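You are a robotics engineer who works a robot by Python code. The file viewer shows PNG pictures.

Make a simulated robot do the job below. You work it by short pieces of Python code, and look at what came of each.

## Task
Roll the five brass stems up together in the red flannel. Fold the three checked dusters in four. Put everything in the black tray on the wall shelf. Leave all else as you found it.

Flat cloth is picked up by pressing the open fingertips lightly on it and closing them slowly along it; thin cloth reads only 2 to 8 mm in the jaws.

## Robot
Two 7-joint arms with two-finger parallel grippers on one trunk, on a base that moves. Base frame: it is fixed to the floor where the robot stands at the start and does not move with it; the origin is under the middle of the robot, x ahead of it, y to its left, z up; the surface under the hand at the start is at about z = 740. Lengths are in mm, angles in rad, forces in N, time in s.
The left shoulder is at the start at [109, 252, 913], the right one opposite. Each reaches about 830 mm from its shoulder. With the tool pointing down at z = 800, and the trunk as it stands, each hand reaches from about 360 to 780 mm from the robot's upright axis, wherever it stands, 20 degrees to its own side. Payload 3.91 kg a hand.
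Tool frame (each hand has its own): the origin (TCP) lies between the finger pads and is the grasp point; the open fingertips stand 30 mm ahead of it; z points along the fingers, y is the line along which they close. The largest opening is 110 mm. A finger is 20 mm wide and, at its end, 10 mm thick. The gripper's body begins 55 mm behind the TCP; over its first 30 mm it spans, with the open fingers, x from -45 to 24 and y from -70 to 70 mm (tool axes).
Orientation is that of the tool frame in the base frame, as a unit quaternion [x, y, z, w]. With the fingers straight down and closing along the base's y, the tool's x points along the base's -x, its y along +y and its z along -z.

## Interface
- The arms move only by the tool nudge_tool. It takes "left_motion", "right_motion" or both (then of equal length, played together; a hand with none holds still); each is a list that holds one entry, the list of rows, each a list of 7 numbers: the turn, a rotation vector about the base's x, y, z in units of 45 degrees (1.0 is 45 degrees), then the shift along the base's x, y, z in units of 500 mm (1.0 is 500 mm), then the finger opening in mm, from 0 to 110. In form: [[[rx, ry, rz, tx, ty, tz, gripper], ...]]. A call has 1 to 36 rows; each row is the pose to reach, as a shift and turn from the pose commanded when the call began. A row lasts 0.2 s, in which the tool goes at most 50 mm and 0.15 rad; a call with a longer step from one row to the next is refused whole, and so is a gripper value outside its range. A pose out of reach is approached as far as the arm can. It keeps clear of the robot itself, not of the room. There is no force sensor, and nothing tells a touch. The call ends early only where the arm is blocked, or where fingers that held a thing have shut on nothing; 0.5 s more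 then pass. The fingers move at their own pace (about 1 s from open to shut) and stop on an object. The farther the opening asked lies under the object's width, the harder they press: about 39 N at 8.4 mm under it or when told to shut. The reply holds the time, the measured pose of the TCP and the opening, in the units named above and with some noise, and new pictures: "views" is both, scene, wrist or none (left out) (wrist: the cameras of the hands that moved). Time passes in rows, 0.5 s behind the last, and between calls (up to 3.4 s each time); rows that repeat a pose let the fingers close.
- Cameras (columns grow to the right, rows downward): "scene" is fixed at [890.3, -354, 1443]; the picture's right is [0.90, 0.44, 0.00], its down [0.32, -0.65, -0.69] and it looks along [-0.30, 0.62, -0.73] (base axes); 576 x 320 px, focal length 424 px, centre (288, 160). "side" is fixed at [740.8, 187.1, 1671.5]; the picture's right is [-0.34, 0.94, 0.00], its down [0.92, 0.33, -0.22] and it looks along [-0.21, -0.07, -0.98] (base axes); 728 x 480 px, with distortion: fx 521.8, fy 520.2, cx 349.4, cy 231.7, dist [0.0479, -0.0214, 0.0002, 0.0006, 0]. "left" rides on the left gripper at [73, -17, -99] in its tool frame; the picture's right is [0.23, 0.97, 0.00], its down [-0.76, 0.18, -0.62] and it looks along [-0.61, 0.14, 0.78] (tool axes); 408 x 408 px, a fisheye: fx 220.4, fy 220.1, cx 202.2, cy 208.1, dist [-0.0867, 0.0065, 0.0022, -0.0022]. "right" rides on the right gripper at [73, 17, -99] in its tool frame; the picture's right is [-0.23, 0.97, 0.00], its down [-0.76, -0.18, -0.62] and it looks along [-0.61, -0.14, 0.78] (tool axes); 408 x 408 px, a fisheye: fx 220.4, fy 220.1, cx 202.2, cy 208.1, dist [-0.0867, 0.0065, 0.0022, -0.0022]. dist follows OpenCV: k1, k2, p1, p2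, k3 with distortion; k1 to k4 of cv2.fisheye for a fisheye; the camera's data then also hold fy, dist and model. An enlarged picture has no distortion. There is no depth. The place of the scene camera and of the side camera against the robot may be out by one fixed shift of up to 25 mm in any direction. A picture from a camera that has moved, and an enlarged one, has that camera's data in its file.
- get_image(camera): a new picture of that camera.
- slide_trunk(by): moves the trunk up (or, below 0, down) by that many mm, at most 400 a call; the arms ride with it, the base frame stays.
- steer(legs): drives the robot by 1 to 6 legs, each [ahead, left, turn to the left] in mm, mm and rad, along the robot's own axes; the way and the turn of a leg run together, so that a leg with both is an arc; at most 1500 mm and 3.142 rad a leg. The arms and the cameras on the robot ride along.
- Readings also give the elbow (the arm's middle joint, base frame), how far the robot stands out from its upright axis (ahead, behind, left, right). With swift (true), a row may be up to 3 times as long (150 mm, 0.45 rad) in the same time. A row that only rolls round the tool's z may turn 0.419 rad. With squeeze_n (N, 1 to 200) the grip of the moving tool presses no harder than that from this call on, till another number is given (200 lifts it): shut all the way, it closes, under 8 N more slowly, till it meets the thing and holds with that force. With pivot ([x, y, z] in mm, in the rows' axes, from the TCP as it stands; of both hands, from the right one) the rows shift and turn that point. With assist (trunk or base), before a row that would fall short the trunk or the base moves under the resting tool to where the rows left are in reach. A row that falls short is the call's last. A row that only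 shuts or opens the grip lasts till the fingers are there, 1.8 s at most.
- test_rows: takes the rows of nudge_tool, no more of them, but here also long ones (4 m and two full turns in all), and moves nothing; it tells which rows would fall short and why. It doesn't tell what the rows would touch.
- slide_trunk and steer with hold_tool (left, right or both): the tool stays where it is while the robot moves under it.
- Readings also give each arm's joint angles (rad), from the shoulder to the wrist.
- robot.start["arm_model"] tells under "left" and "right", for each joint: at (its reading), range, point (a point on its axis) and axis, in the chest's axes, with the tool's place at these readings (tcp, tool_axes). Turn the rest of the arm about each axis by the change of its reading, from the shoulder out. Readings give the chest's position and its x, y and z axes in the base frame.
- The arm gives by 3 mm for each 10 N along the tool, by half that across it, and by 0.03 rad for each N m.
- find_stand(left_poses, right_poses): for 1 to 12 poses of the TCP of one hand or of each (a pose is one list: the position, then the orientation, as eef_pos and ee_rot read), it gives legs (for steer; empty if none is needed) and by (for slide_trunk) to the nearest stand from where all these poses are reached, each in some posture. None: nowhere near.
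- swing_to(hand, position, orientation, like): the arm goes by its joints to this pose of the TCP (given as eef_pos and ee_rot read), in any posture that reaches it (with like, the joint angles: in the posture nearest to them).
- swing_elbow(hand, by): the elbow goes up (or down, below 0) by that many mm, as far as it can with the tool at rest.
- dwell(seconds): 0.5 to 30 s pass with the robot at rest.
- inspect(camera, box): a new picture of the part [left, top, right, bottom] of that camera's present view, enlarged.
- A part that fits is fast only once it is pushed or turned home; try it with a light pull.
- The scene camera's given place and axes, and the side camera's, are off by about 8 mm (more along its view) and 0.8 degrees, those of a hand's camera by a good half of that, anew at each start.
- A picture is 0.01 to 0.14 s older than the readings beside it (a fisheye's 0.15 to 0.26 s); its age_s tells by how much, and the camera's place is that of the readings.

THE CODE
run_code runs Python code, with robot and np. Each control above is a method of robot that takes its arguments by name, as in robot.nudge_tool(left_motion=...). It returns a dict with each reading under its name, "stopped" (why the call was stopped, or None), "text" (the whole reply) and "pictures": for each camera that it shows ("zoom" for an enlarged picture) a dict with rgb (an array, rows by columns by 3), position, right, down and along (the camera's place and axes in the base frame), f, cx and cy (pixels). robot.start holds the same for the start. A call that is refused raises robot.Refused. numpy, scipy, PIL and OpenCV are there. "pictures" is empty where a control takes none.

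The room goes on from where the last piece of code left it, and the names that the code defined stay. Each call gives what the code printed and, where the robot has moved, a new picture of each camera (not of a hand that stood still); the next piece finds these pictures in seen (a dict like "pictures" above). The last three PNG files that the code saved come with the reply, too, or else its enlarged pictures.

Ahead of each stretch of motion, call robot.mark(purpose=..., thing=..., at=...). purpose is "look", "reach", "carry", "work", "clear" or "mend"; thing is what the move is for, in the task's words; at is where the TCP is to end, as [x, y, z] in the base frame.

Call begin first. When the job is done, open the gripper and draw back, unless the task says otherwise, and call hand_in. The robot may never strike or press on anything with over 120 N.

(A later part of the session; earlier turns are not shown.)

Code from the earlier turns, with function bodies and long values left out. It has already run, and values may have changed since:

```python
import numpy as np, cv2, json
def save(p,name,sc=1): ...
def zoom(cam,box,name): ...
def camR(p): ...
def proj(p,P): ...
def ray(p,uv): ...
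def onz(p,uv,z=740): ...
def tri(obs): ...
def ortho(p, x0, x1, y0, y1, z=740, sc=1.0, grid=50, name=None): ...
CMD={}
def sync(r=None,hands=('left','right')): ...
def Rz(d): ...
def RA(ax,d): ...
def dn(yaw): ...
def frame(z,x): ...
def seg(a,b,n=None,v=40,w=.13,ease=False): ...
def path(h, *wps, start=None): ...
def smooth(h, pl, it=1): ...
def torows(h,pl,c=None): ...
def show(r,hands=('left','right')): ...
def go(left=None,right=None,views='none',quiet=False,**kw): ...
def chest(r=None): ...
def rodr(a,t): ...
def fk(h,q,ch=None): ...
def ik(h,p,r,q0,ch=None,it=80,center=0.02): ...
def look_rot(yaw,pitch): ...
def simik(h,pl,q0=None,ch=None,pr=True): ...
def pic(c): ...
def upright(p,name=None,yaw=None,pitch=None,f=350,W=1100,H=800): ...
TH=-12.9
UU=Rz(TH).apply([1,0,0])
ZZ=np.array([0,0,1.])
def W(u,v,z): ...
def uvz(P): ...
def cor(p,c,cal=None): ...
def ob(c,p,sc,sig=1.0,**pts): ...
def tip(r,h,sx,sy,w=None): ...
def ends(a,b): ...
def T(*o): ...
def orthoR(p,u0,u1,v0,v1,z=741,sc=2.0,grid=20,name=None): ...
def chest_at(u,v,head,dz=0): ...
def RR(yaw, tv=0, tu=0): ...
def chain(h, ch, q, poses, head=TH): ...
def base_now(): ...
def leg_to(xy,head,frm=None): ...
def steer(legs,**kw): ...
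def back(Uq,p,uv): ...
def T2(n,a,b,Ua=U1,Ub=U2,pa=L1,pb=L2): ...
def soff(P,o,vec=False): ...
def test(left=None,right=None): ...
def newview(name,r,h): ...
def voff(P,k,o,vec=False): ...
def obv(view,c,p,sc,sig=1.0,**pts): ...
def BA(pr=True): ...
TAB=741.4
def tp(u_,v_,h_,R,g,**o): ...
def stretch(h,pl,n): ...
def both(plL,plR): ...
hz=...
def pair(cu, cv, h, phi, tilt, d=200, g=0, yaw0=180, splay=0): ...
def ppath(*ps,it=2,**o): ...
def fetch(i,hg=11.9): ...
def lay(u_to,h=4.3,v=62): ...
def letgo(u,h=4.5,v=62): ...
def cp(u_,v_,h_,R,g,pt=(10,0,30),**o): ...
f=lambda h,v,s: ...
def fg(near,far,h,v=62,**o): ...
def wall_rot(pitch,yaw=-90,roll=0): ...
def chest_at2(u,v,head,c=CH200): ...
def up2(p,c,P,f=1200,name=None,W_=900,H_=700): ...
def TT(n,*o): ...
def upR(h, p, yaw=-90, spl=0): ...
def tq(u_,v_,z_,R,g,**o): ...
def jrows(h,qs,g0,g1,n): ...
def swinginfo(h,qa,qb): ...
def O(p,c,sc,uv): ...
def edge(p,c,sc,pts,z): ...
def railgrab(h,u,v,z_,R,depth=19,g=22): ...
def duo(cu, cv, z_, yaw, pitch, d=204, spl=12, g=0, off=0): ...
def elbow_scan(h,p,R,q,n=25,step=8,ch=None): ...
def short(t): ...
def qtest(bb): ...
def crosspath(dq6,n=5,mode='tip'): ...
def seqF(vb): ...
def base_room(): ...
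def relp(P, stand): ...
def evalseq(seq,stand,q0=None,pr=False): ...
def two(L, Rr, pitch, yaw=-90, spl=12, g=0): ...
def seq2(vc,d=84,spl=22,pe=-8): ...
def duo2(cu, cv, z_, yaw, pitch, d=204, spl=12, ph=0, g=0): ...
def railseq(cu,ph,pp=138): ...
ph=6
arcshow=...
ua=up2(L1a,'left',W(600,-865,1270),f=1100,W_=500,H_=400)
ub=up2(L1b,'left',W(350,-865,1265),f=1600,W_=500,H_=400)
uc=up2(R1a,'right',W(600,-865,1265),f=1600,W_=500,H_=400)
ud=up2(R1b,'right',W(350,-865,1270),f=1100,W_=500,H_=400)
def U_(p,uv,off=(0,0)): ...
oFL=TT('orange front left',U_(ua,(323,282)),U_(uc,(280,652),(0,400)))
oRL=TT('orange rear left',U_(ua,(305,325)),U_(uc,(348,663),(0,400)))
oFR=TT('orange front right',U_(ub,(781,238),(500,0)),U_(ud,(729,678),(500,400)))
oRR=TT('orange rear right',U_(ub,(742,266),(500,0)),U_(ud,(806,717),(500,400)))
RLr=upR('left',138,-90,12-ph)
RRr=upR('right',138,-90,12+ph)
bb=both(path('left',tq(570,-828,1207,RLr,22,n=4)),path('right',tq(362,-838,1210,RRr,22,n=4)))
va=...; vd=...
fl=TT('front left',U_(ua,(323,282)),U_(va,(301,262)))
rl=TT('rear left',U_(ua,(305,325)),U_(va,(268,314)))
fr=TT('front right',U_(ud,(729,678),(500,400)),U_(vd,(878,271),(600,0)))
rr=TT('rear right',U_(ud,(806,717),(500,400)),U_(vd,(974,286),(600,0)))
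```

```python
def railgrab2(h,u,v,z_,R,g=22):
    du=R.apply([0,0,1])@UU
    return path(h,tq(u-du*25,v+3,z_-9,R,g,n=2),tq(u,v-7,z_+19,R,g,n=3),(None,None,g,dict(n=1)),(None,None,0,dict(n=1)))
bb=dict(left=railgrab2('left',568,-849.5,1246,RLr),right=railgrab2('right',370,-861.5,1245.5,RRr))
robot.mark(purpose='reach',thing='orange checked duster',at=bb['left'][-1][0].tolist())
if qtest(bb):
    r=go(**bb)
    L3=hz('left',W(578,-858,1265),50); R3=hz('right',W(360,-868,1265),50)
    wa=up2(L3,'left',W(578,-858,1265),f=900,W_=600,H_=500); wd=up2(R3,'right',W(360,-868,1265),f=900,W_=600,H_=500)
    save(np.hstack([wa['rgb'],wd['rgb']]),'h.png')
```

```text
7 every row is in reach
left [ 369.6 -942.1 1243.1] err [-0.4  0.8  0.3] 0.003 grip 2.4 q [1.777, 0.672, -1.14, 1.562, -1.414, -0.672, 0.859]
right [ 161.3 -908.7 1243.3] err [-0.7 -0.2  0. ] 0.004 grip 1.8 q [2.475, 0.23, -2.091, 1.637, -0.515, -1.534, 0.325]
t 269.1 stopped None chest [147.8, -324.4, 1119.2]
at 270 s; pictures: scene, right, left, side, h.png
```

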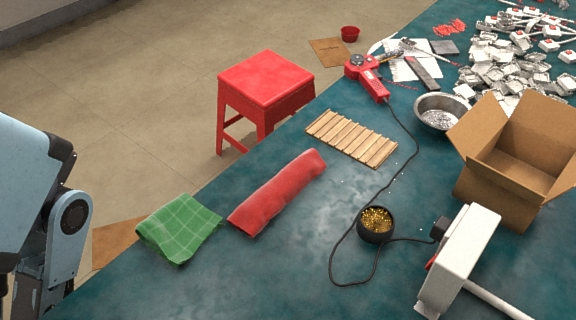

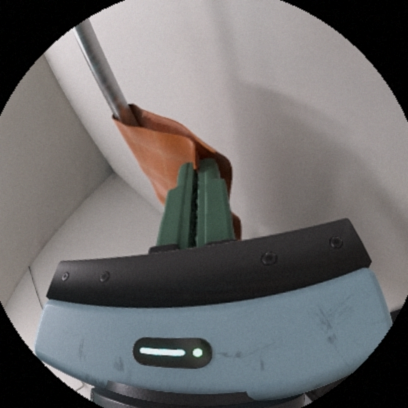

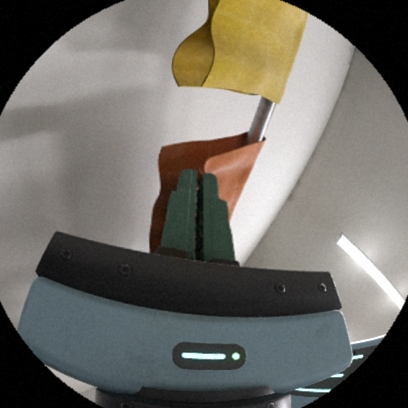

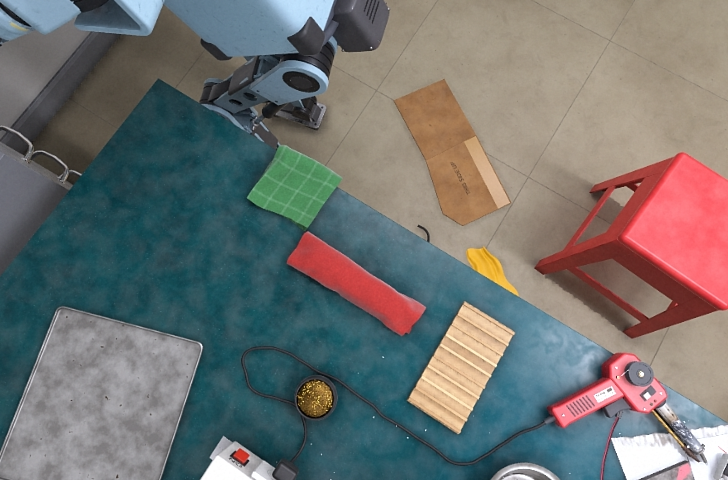

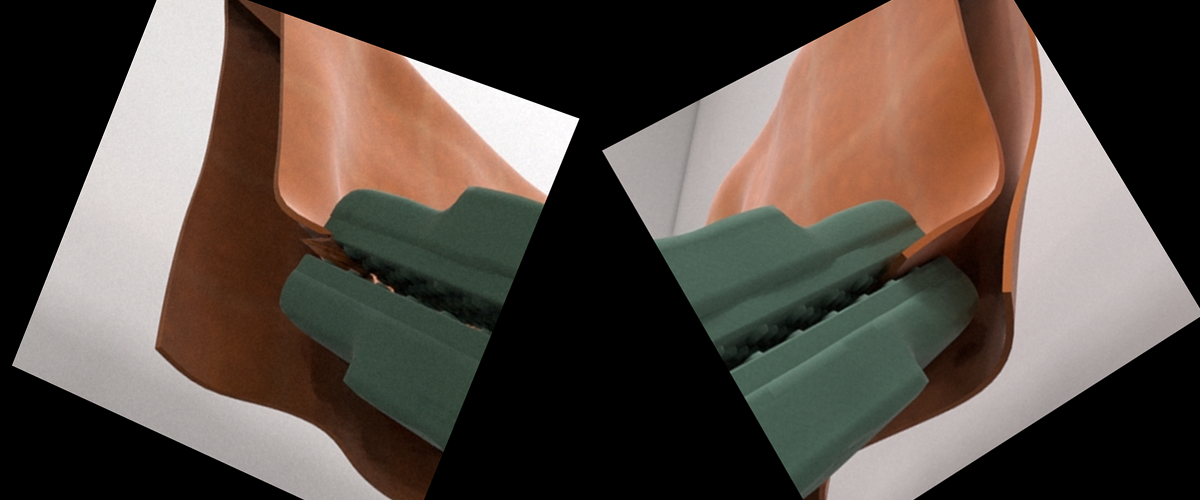

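```python
L4=zoom('left',[165,135,235,205],'z.png'); save(L4,'z.png',2)
```

```text
at 270 s; pictures: z.png
```

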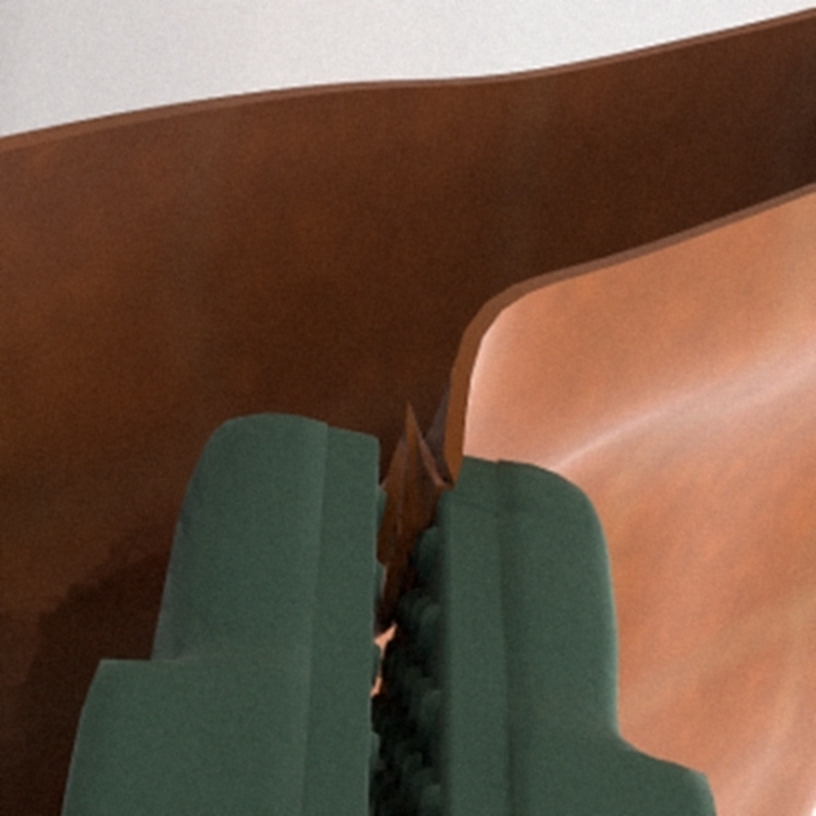

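```python
cu=469
bb=ppath(duo2(cu,-835,1238,-90,136,d=200,ph=ph),duo2(cu,-780,1212,-90,122,d=203,ph=ph),duo2(cu,-735,1200,-90,102,d=205,ph=ph),duo2(cu,-712,1195,-90,84,d=206,ph=ph),v=26,w=.11,it=2)
robot.mark(purpose='carry',thing='orange checked duster',at=bb['left'][-1][0].tolist())
if qtest(bb):
    r=go(**bb); print(uvz(r['left_elbow']).round(),uvz(r['right_elbow']).round())
    pl_=pic('left'); pr_=pic('right'); save(np.hstack([pl_['rgb'],pr_['rgb']]),'h.png',1.5)
```

```text
12 every row is in reach
left [ 408.1 -793.  1198.3] err [-0.2  0.5  0.2] 0.004 grip 2.4 q [2.304, 1.241, -1.428, 2.309, 0.67, -0.778, -0.403]
right [ 195.1 -746.  1198.1] err [-0.   0.   0.1] 0.001 grip 1.8 q [2.4, 0.162, -1.464, 2.136, 0.475, -1.948, 0.113]
t 273.0 stopped None chest [147.8, -324.4, 1119.5]
[ 793. -270. 1144.] [  45. -679. 1219.]
at 274 s; pictures: scene, right, left, side, h.png
```

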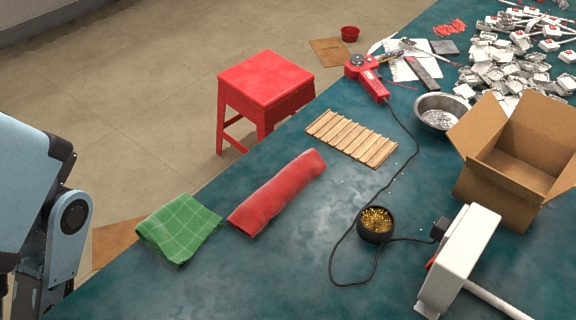

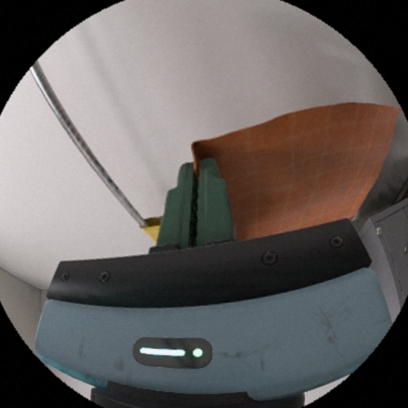

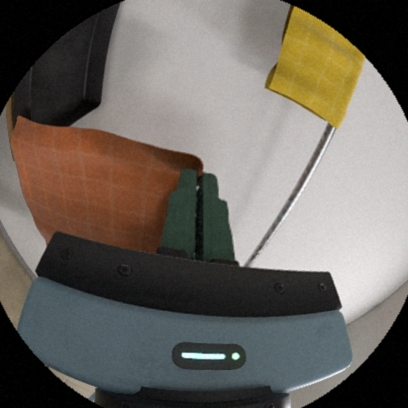

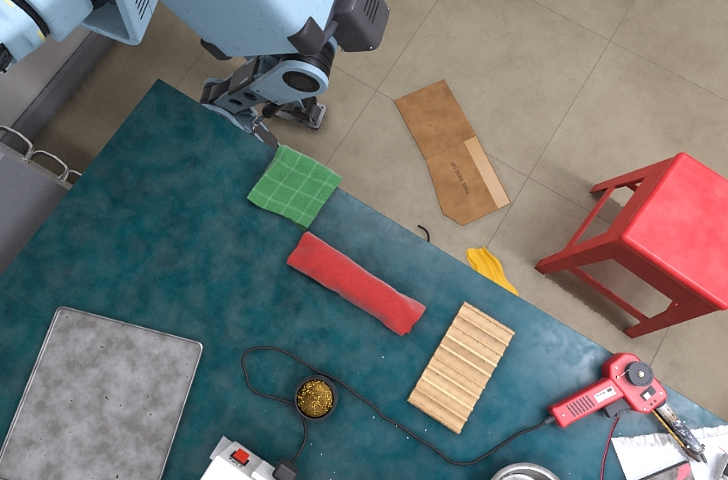

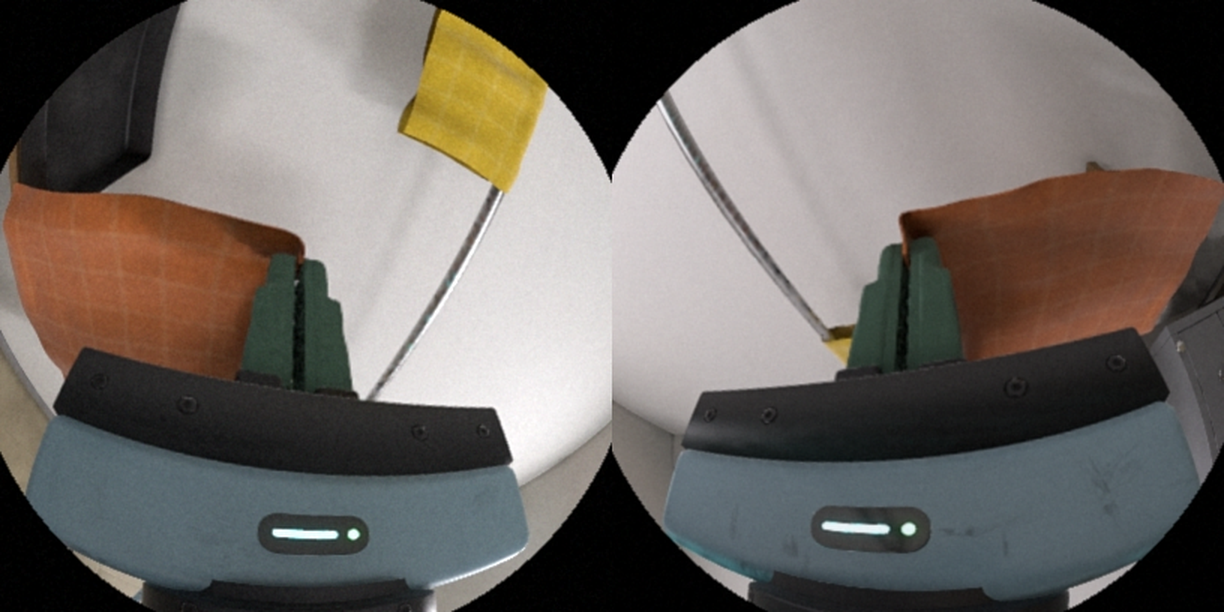

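```python
TL2=pic('left'); TL2z=zoom('left',[0,0,150,150],'z.png'); save(TL2z,'z.png',2)
def seqF1(vb,ph,d=206,cu=539):
    return [duo2(cu,vb+6,TAB+275,-90,28,d=d,ph=ph),duo2(cu,vb-22,TAB+224,-90,22,d=d,ph=ph),duo2(cu,vb-138,TAB+110,-90,20,d=d,ph=ph),duo2(cu,vb-21,TAB+15,-90,28,d=d,ph=ph),duo2(cu,vb,TAB+70,-90,28,d=d,ph=ph)]
stand=(85,165,-30)
ok=qtest(ppath(*[relp(P,stand) for P in seqF1(-12,ph)],v=45,w=.14))
mid=(120,-40,-60)
l1=leg_to(W(mid[0],mid[1],0),TH+mid[2]); l2=leg_to(W(stand[0],stand[1],0),TH+stand[2],frm=(W(mid[0],mid[1],0)[:2],np.radians(TH+mid[2])))
print(l1,l2); arcshow(l1)
if ok:
    robot.mark(purpose='carry',thing='orange checked duster',at=W(640,0,1020).tolist())
    r=steer([l1,l2])
    zs=zoom('scene',[0,0,300,260],'zs.png'); zl=hz('left',(CMD['left'][0]+[0,0,-240]),80); zr=hz('right',(CMD['right'][0]+[0,0,-240]),80)
    save(np.hstack([zl['rgb'],zr['rgb']]),'h.png',1.5)
```

```text
21 every row is in reach
[-208.9987682788043, 2.321897444715589, 0.24165497529613367] [-171.6598149258489, 121.59236890580966, 0.5235987755982991]
[ 200. -233.] -74 [[575.0, -682.0], [357.0, -684.0], [793.0, -270.0], [45.0, -679.0]]
[ 187. -193.] -71 [[584.0, -623.0], [366.0, -636.0], [782.0, -201.0], [54.0, -646.0]]
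[ 173. -153.] -68 [[590.0, -564.0], [373.0, -587.0], [768.0, -133.0], [62.0, -613.0]]
[ 157. -115.] -66 [[594.0, -505.0], [378.0, -538.0], [750.0, -66.0], [69.0, -579.0]]
[140. -77.] -63 [[594.0, -446.0], [380.0, -489.0], [729.0, 1.0], [73.0, -545.0]]
[120. -40.] -60 [[592.0, -386.0], [380.0, -440.0], [705.0, 66.0], [76.0, -511.0]]
base [ 84.9 167.    0. ] room head -29.0 stopped None [570.0, 300.0, 630.0, 340.0]
left [ 663.6  110.7 1199.1] 2.4
right [ 509.5  -44.1 1198.2] 1.8
at 281 s; pictures: scene, right, left, side, z.png, zs.png, h.png
```

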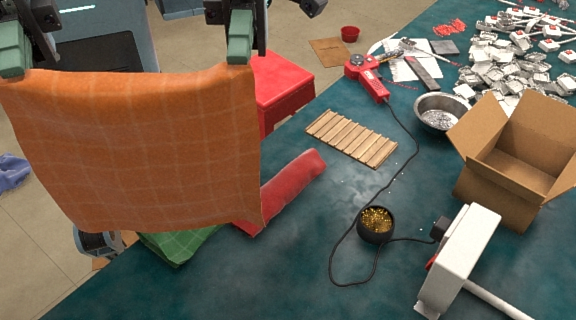

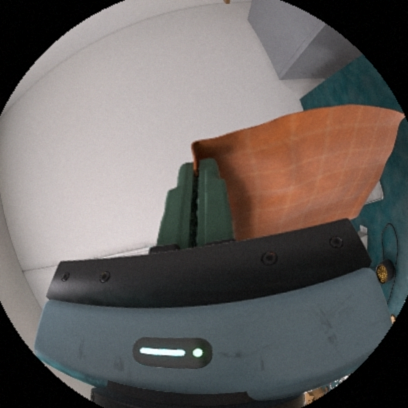

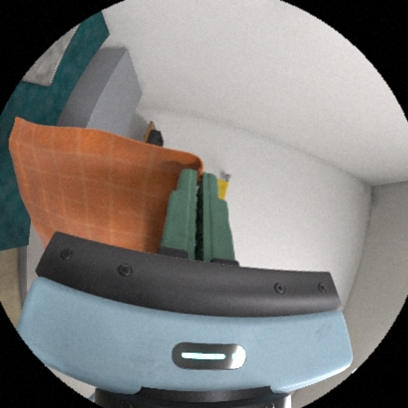

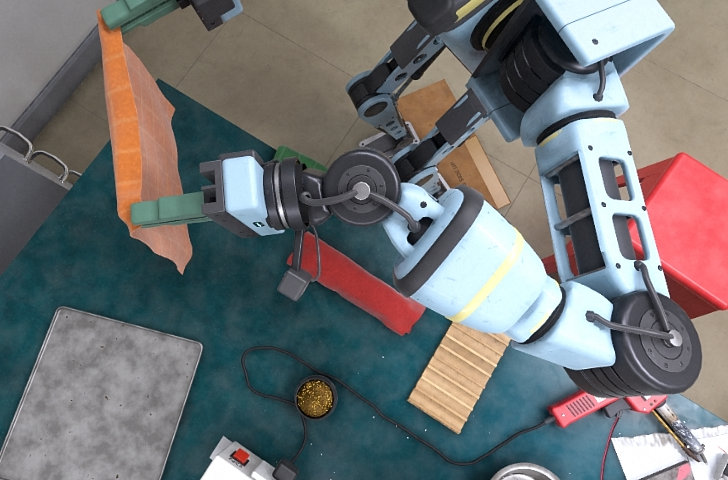

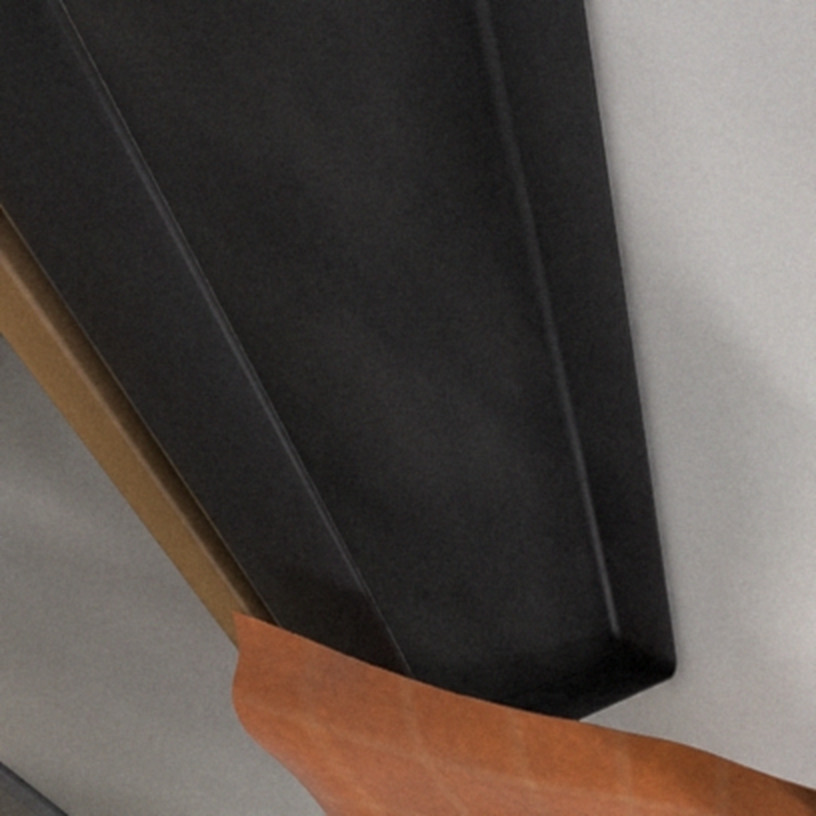

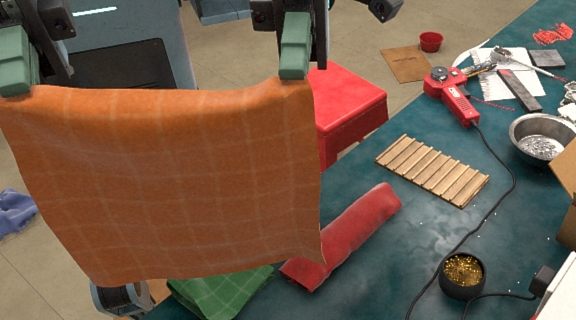

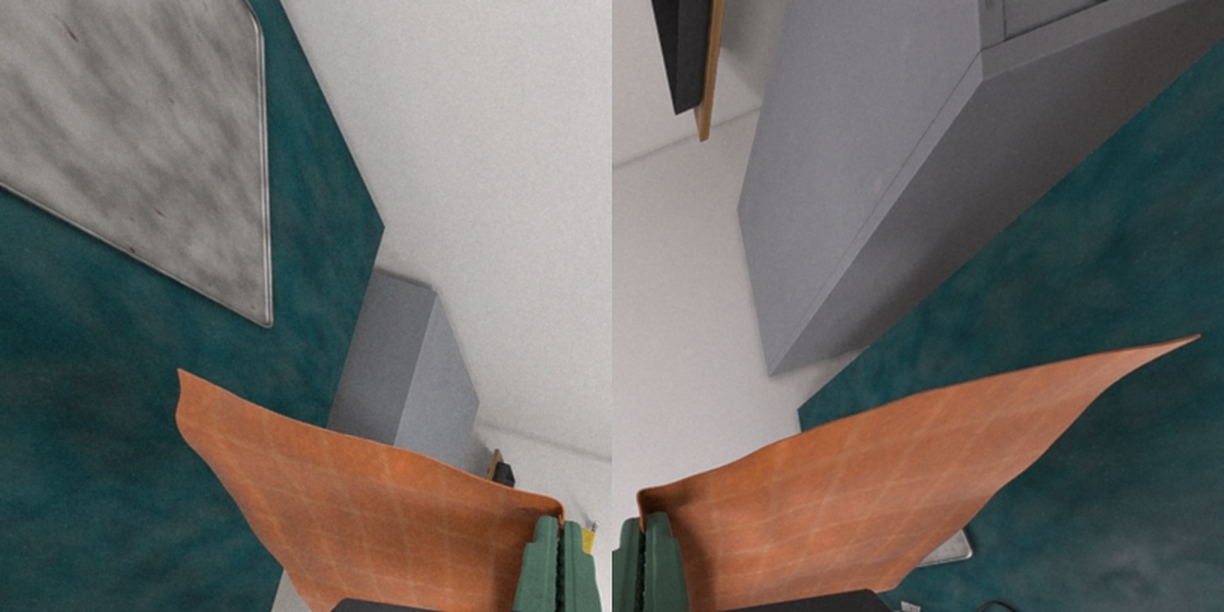

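```python
sd=seen['side']
A=TT('far low',O(zs,'scene',1,(326,265)),O(zl,'left',1.5,(178,368)),O(sd,'side',1,(181.5,275)))
B=TT('near low',O(zr,'right',1.5,(1200-612,335)),O(sd,'side',1,(174.5,108)))
print('width',np.linalg.norm(A-B))
tips={h:CMD[h][0]+CMD[h][1].apply([0,0,30]) for h in CMD}
e=tips['left']-tips['right']; print('tip dist',np.linalg.norm(e)); e/=np.linalg.norm(e); c=(tips['left']+tips['right'])/2; f_=np.cross(e,ZZ)
for P in (A,B): print('along',round((P-c)@e,1),'fwd',round((P-c)@f_,1),'z',round((P-c)[2],1))
```

```text
far low [715.4  83.9 983.1] [1.0, 1.0, 2.0]
near low [521.7 -77.2 959.8] [2.5, 2.5]
width 252.9512561085397
tip dist 206.13676811749025
along 123.2 fwd 25.8 z -212.6
along -127.8 fwd 3.7 z -235.9
at 281 s; pictures: none, as the robot has not moved
```

```python
def two2(L,Rr,pitch,ph=0,yaw=-90,spl=12,g=0):
    out={}
    for h,p,s in (('left',L,1),('right',Rr,-1)):
        R=upR(h,pitch,yaw,spl-s*ph); out[h]=(W(p[0],p[1],TAB+p[2])-R.apply([0,0,30]),R,g)
    return out
uL,uR=643,437
bb=ppath(two2((uL,-8,282),(uR,-8,290),30,ph),(two2((uL,-8,238),(uR,-8,248),24,ph),dict(n=3)),(two2((uL,-37,214),(uR,-35,224),22,ph),dict(n=3)),(two2((uL,-144,100),(uR,-142,106),20,ph),dict(n=8)),v=35,it=1)
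if qtest(bb):
    robot.mark(purpose='work',thing='orange checked duster',at=bb['left'][-1][0].tolist())
    r=go(**bb)
    zl=hz('left',W(600,-50,TAB),110); zr=hz('right',W(470,-50,TAB),110)
    a=orthoR(cor(zl,'left'),390,720,-180,60,z=TAB+2,sc=2.5); b=orthoR(cor(zr,'right'),390,720,-180,60,z=TAB+2,sc=2.5)
    save(np.hstack([a,b]),'o.png'); save(np.hstack([zl['rgb'],zr['rgb']]),'h.png',1.5)
    d1=zoom('side',[130,70,350,280],'z.png')
```

```text
24 every row is in reach
left [ 600.3 -276.4  868.9] err [ 0.3 -1.7 -0.5] 0.001 grip 2.1 q [2.046, 0.18, -1.737, 1.026, 1.834, -1.096, -1.871]
right [ 387.4 -225.1  874. ] err [-0.  -0.7 -0.2] 0.004 grip 1.8 q [2.251, 0.408, -1.967, 2.164, 1.107, -1.442, 1.271]
t 287.5 stopped None chest [157.2, 110.2, 1119.7]
at 288 s; pictures: scene, right, left, side, o.png, h.png, z.png
```

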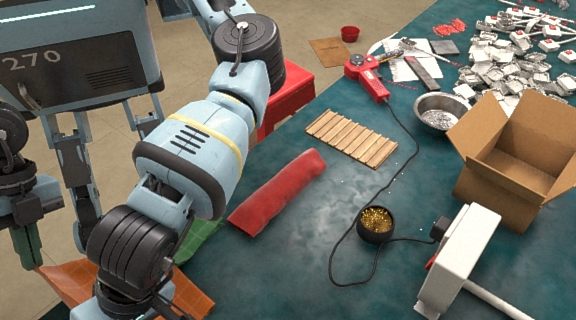

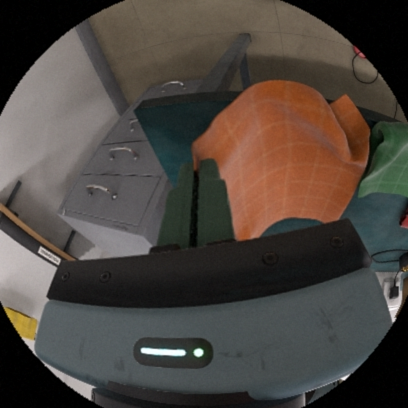

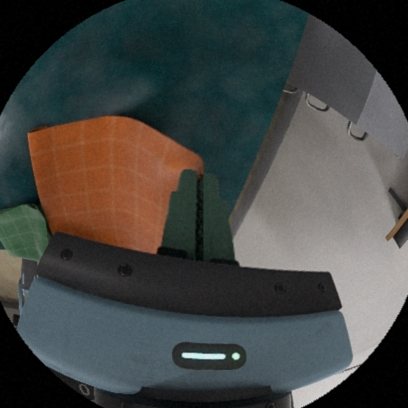

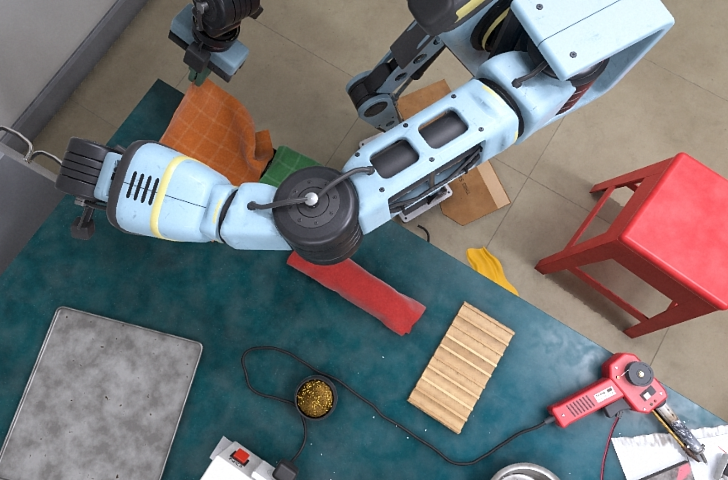

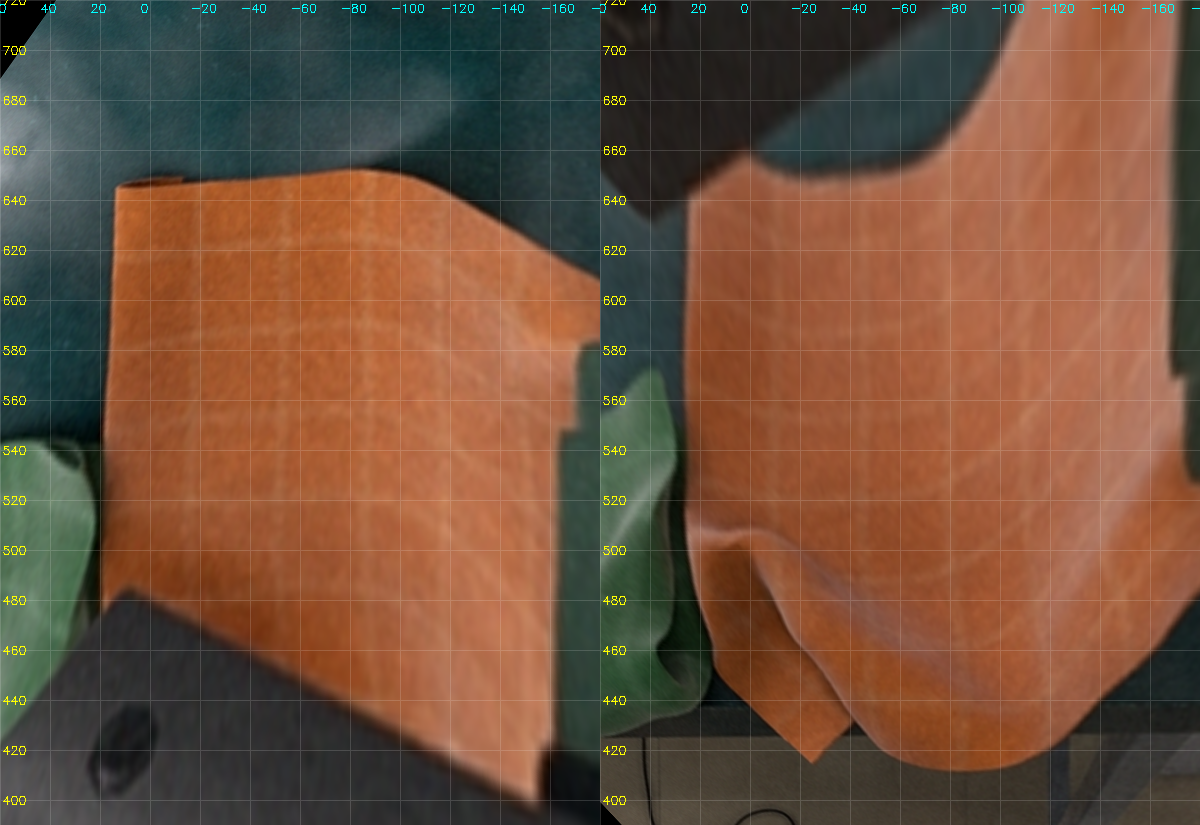

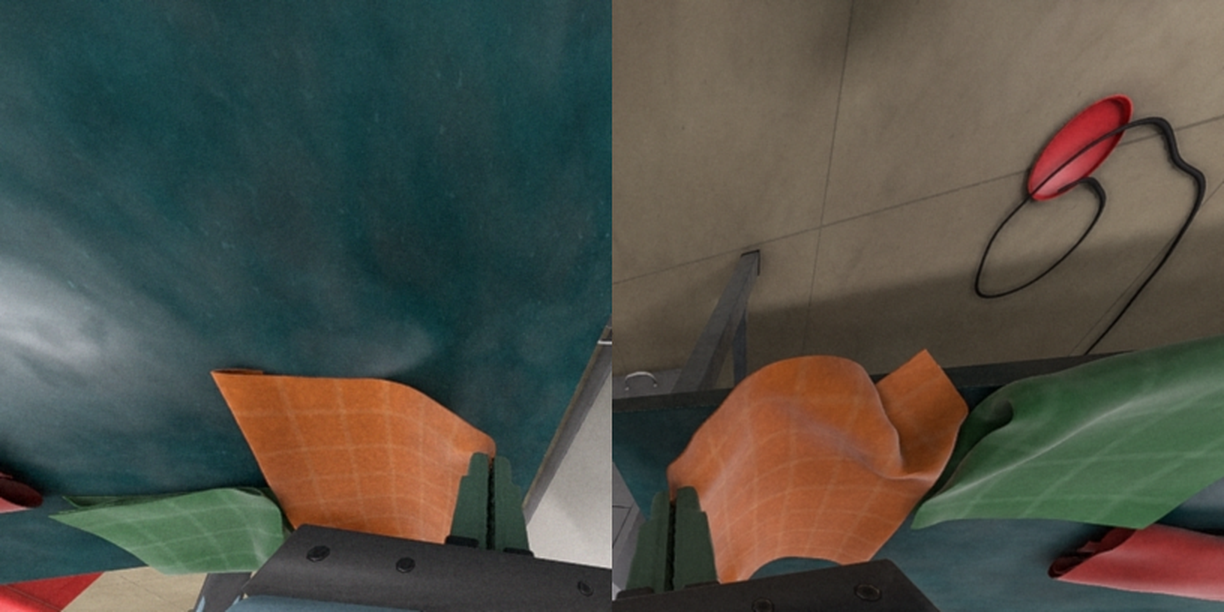

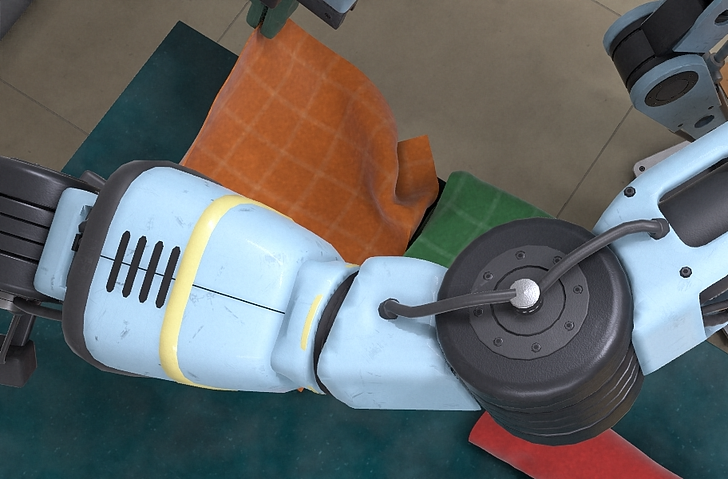

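```python
bb=ppath((two2((uL,-108,160),(uR,-108,168),21,ph),dict(n=3)),(two2((uL,-70,209),(uR,-70,221),22,ph),dict(n=4)),it=1)
robot.mark(purpose='mend',thing='orange checked duster',at=bb['left'][-1][0].tolist())
if qtest(bb):
    r=go(**bb)
    zl=hz('left',W(600,-30,TAB),70); zr=hz('right',W(470,-30,TAB),70)
    a=orthoR(cor(zl,'left'),390,720,-140,60,z=TAB+2,sc=2.5); b=orthoR(cor(zr,'right'),390,720,-140,60,z=TAB+2,sc=2.5)
    save(np.hstack([a,b]),'o.png'); save(np.hstack([zl['rgb'],zr['rgb']]),'h.png',1.5)
    s2=zoom('scene',[40,180,260,320],'zs.png'); save(s2,'zs.png',1.5)
```

```text
7 every row is in reach
left [ 616.9 -202.4  977.9] err [ 0.2 -0.8 -0.2] 0.005 grip 2.1 q [2.231, 0.463, -1.679, 1.398, 1.876, -1.196, -1.758]
right [ 403.8 -153.1  988.9] err [0.1 0.2 0. ] 0.005 grip 1.8 q [2.443, 0.223, -1.731, 2.131, 1.445, -1.62, 1.319]
t 289.5 stopped None chest [157.2, 110.2, 1119.6]
at 290 s; pictures: scene, right, left, side, o.png, h.png, zs.png
```

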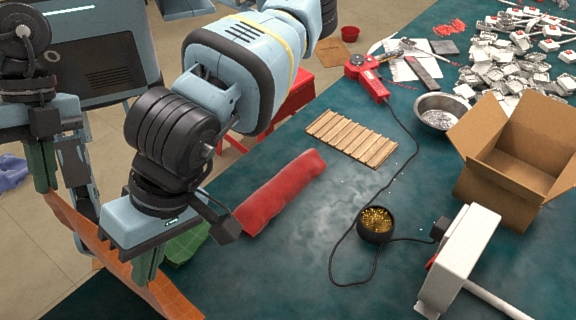

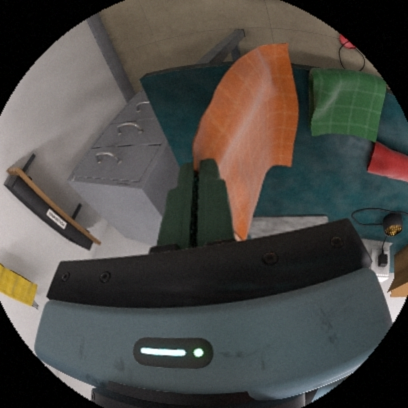

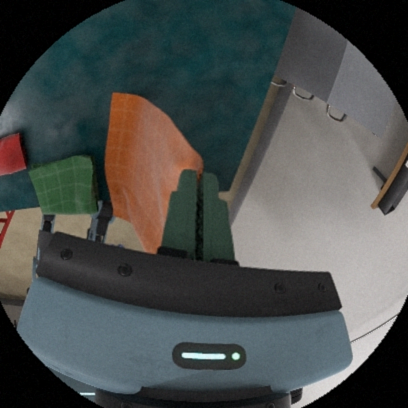

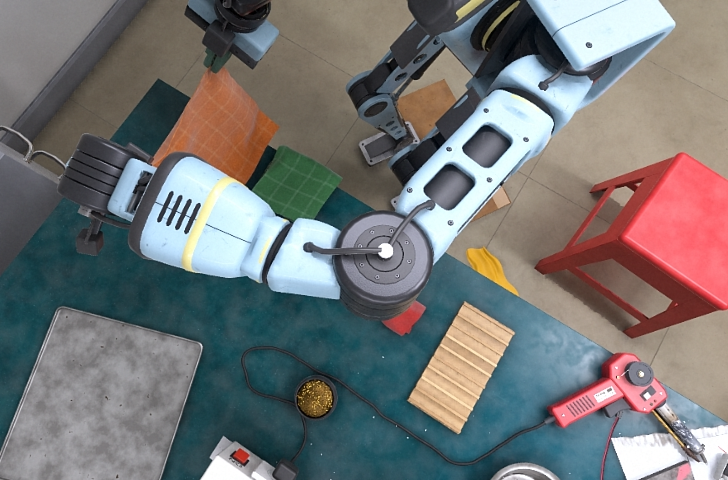

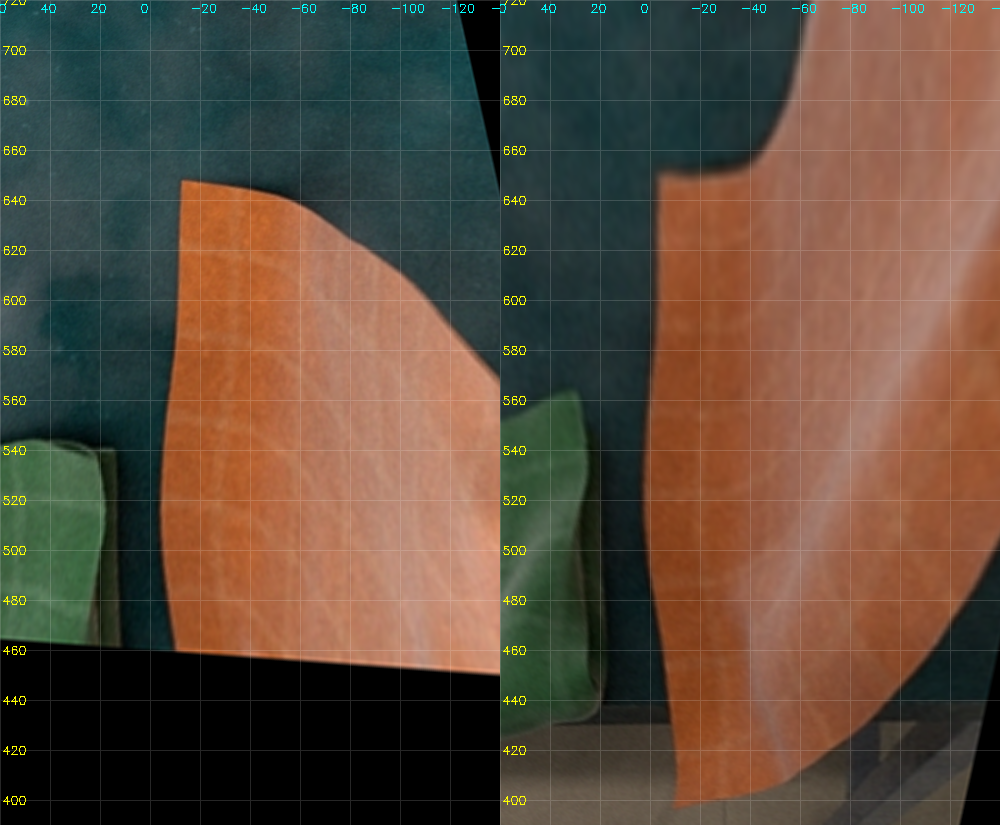

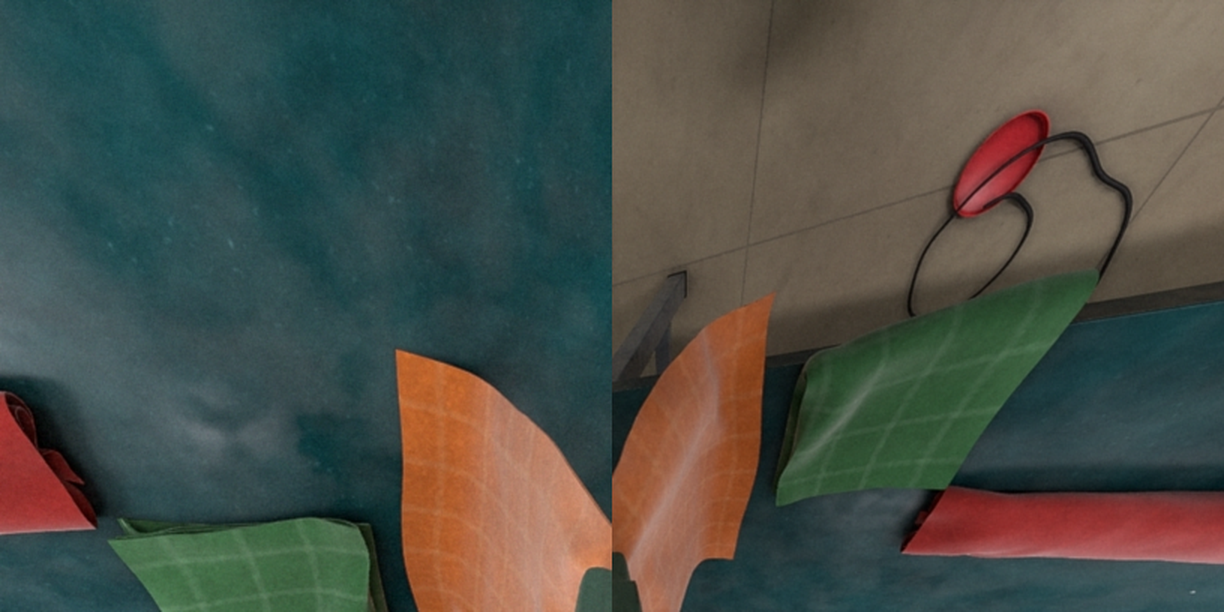

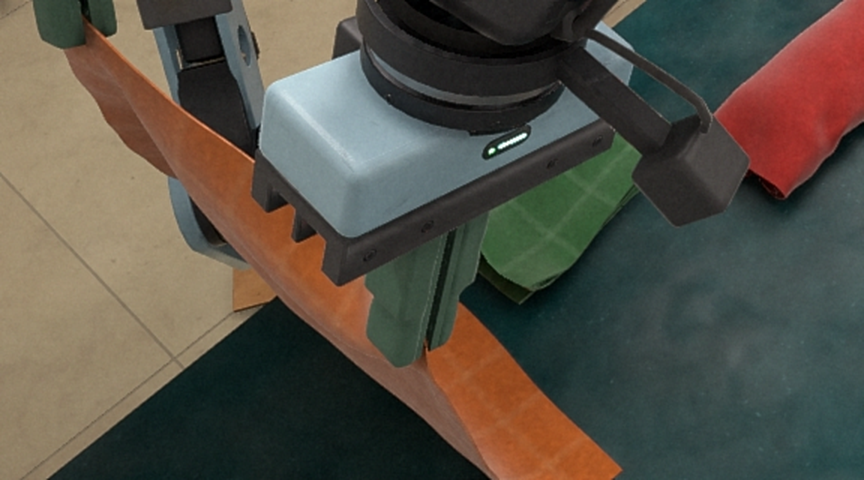

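```python
bb=ppath((two2((uL+6,-52,221),(uR+6,-52,231),22,ph),dict(n=3)),it=0)
r=go(**bb)
zl=hz('left',W(600,-30,TAB),70); zr=hz('right',W(470,-30,TAB),70)
a=orthoR(cor(zl,'left'),390,720,-140,60,z=TAB+2,sc=2.5); b=orthoR(cor(zr,'right'),390,720,-140,60,z=TAB+2,sc=2.5)
save(np.hstack([a,b]),'o.png'); save(np.hstack([zl['rgb'],zr['rgb']]),'h.png',1.5)
```

```text
left [ 626.8 -186.6  989.5] err [ 0.2 -1.2 -0.6] 0.005 grip 2.1 q [2.264, 0.51, -1.689, 1.428, 1.904, -1.211, -1.775]
right [ 413.7 -137.9  998.5] err [ 0.1 -0.8 -0.4] 0.005 grip 1.8 q [2.456, 0.171, -1.7, 2.084, 1.478, -1.639, 1.323]
t 291.3 stopped None chest [157.2, 110.0, 1118.5]
at 292 s; pictures: scene, right, left, side, o.png, h.png
```

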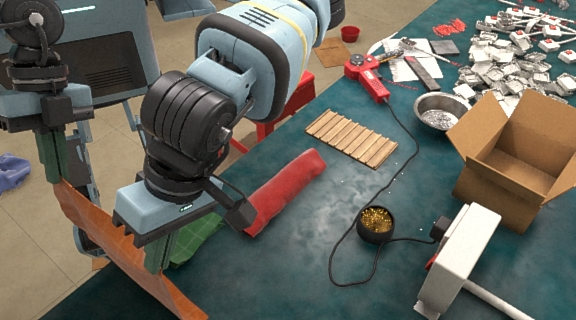

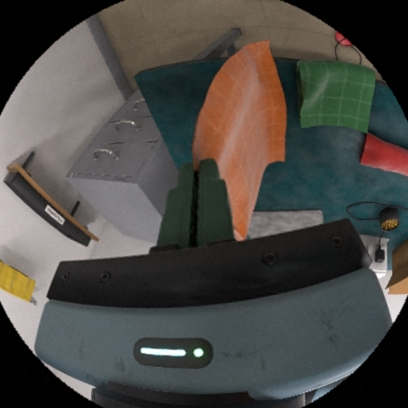

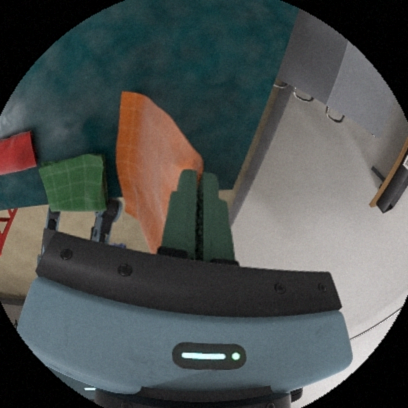

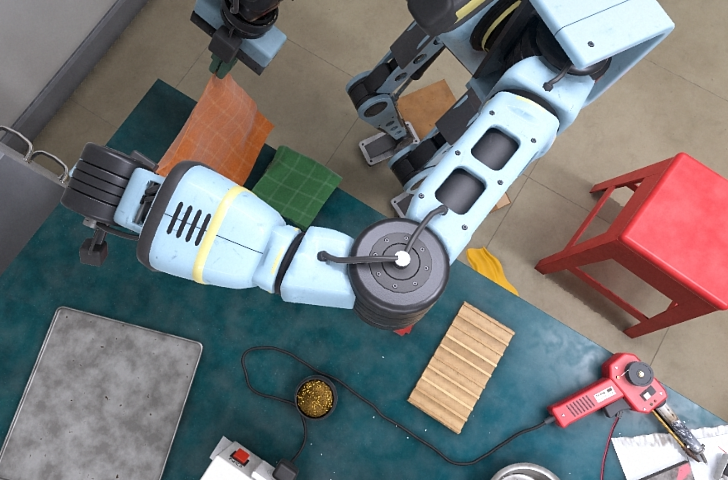

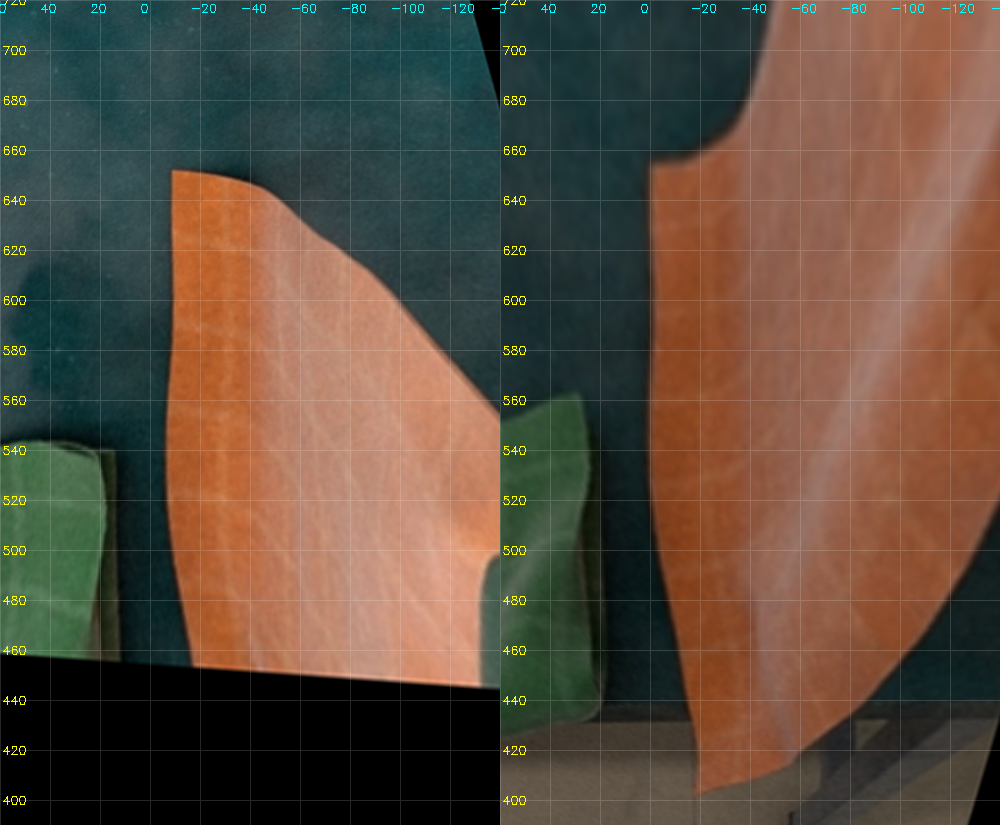

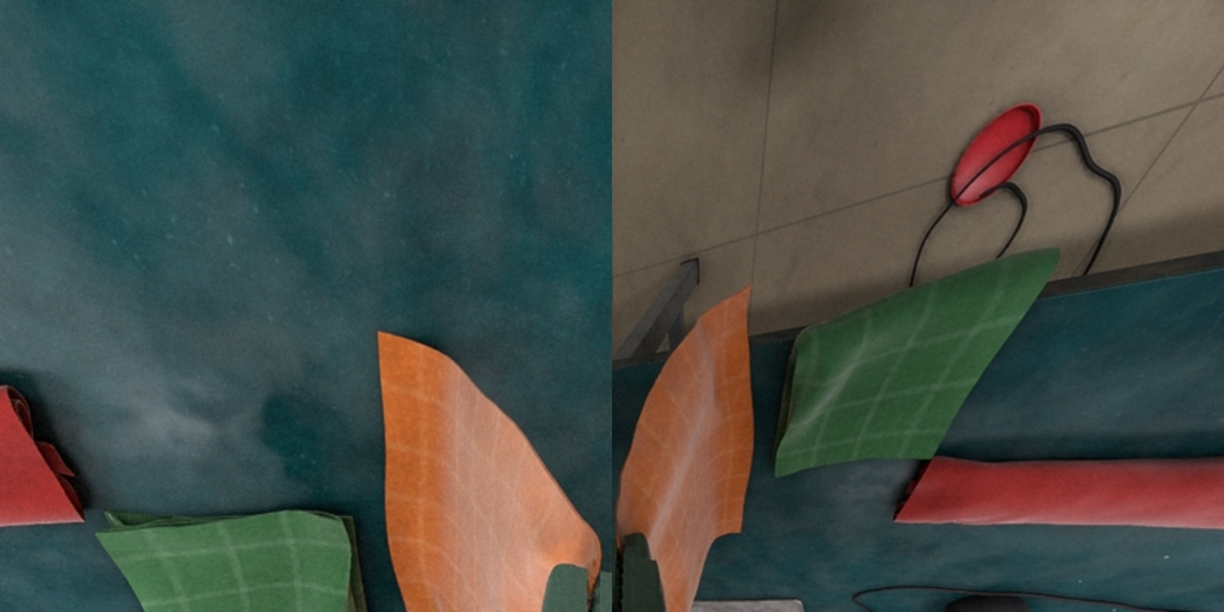

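```python
bb=ppath((two2((uL+20,-50,228),(uR+20,-48,232),22,ph),dict(n=3)),(two2((uL+17,-72,202),(uR+17,-70,205),22,ph),dict(n=2)),(two2((uL+6,-146,106),(uR+6,-146,108),20,ph),dict(n=6)),it=0)
robot.mark(purpose='work',thing='orange checked duster',at=bb['left'][-1][0].tolist())
if qtest(bb):
    r=go(**bb)
    zl=hz('left',W(600,-50,TAB),110); zr=hz('right',W(470,-50,TAB),110)
    a=orthoR(cor(zl,'left'),390,720,-180,60,z=TAB+2,sc=2.5); b=orthoR(cor(zr,'right'),390,720,-180,60,z=TAB+2,sc=2.5)
    save(np.hstack([a,b]),'o.png'); save(np.hstack([zl['rgb'],zr['rgb']]),'h.png',1.5)
    d1=zoom('side',[130,70,350,280],'z.png')
```

```text
11 every row is in reach
left [ 605.7 -279.   875. ] err [ 0.3 -1.  -0.4] 0.005 grip 2.1 q [2.054, 0.173, -1.724, 1.0, 1.838, -1.114, -1.888]
right [ 393. -230.  876.] err [ 0.6 -0.4 -0.2] 0.004 grip 1.8 q [2.274, 0.401, -1.976, 2.142, 1.127, -1.424, 1.253]
t 294.7 stopped None chest [157.4, 110.2, 1117.8]
at 295 s; pictures: scene, right, left, side, o.png, h.png, z.png
```

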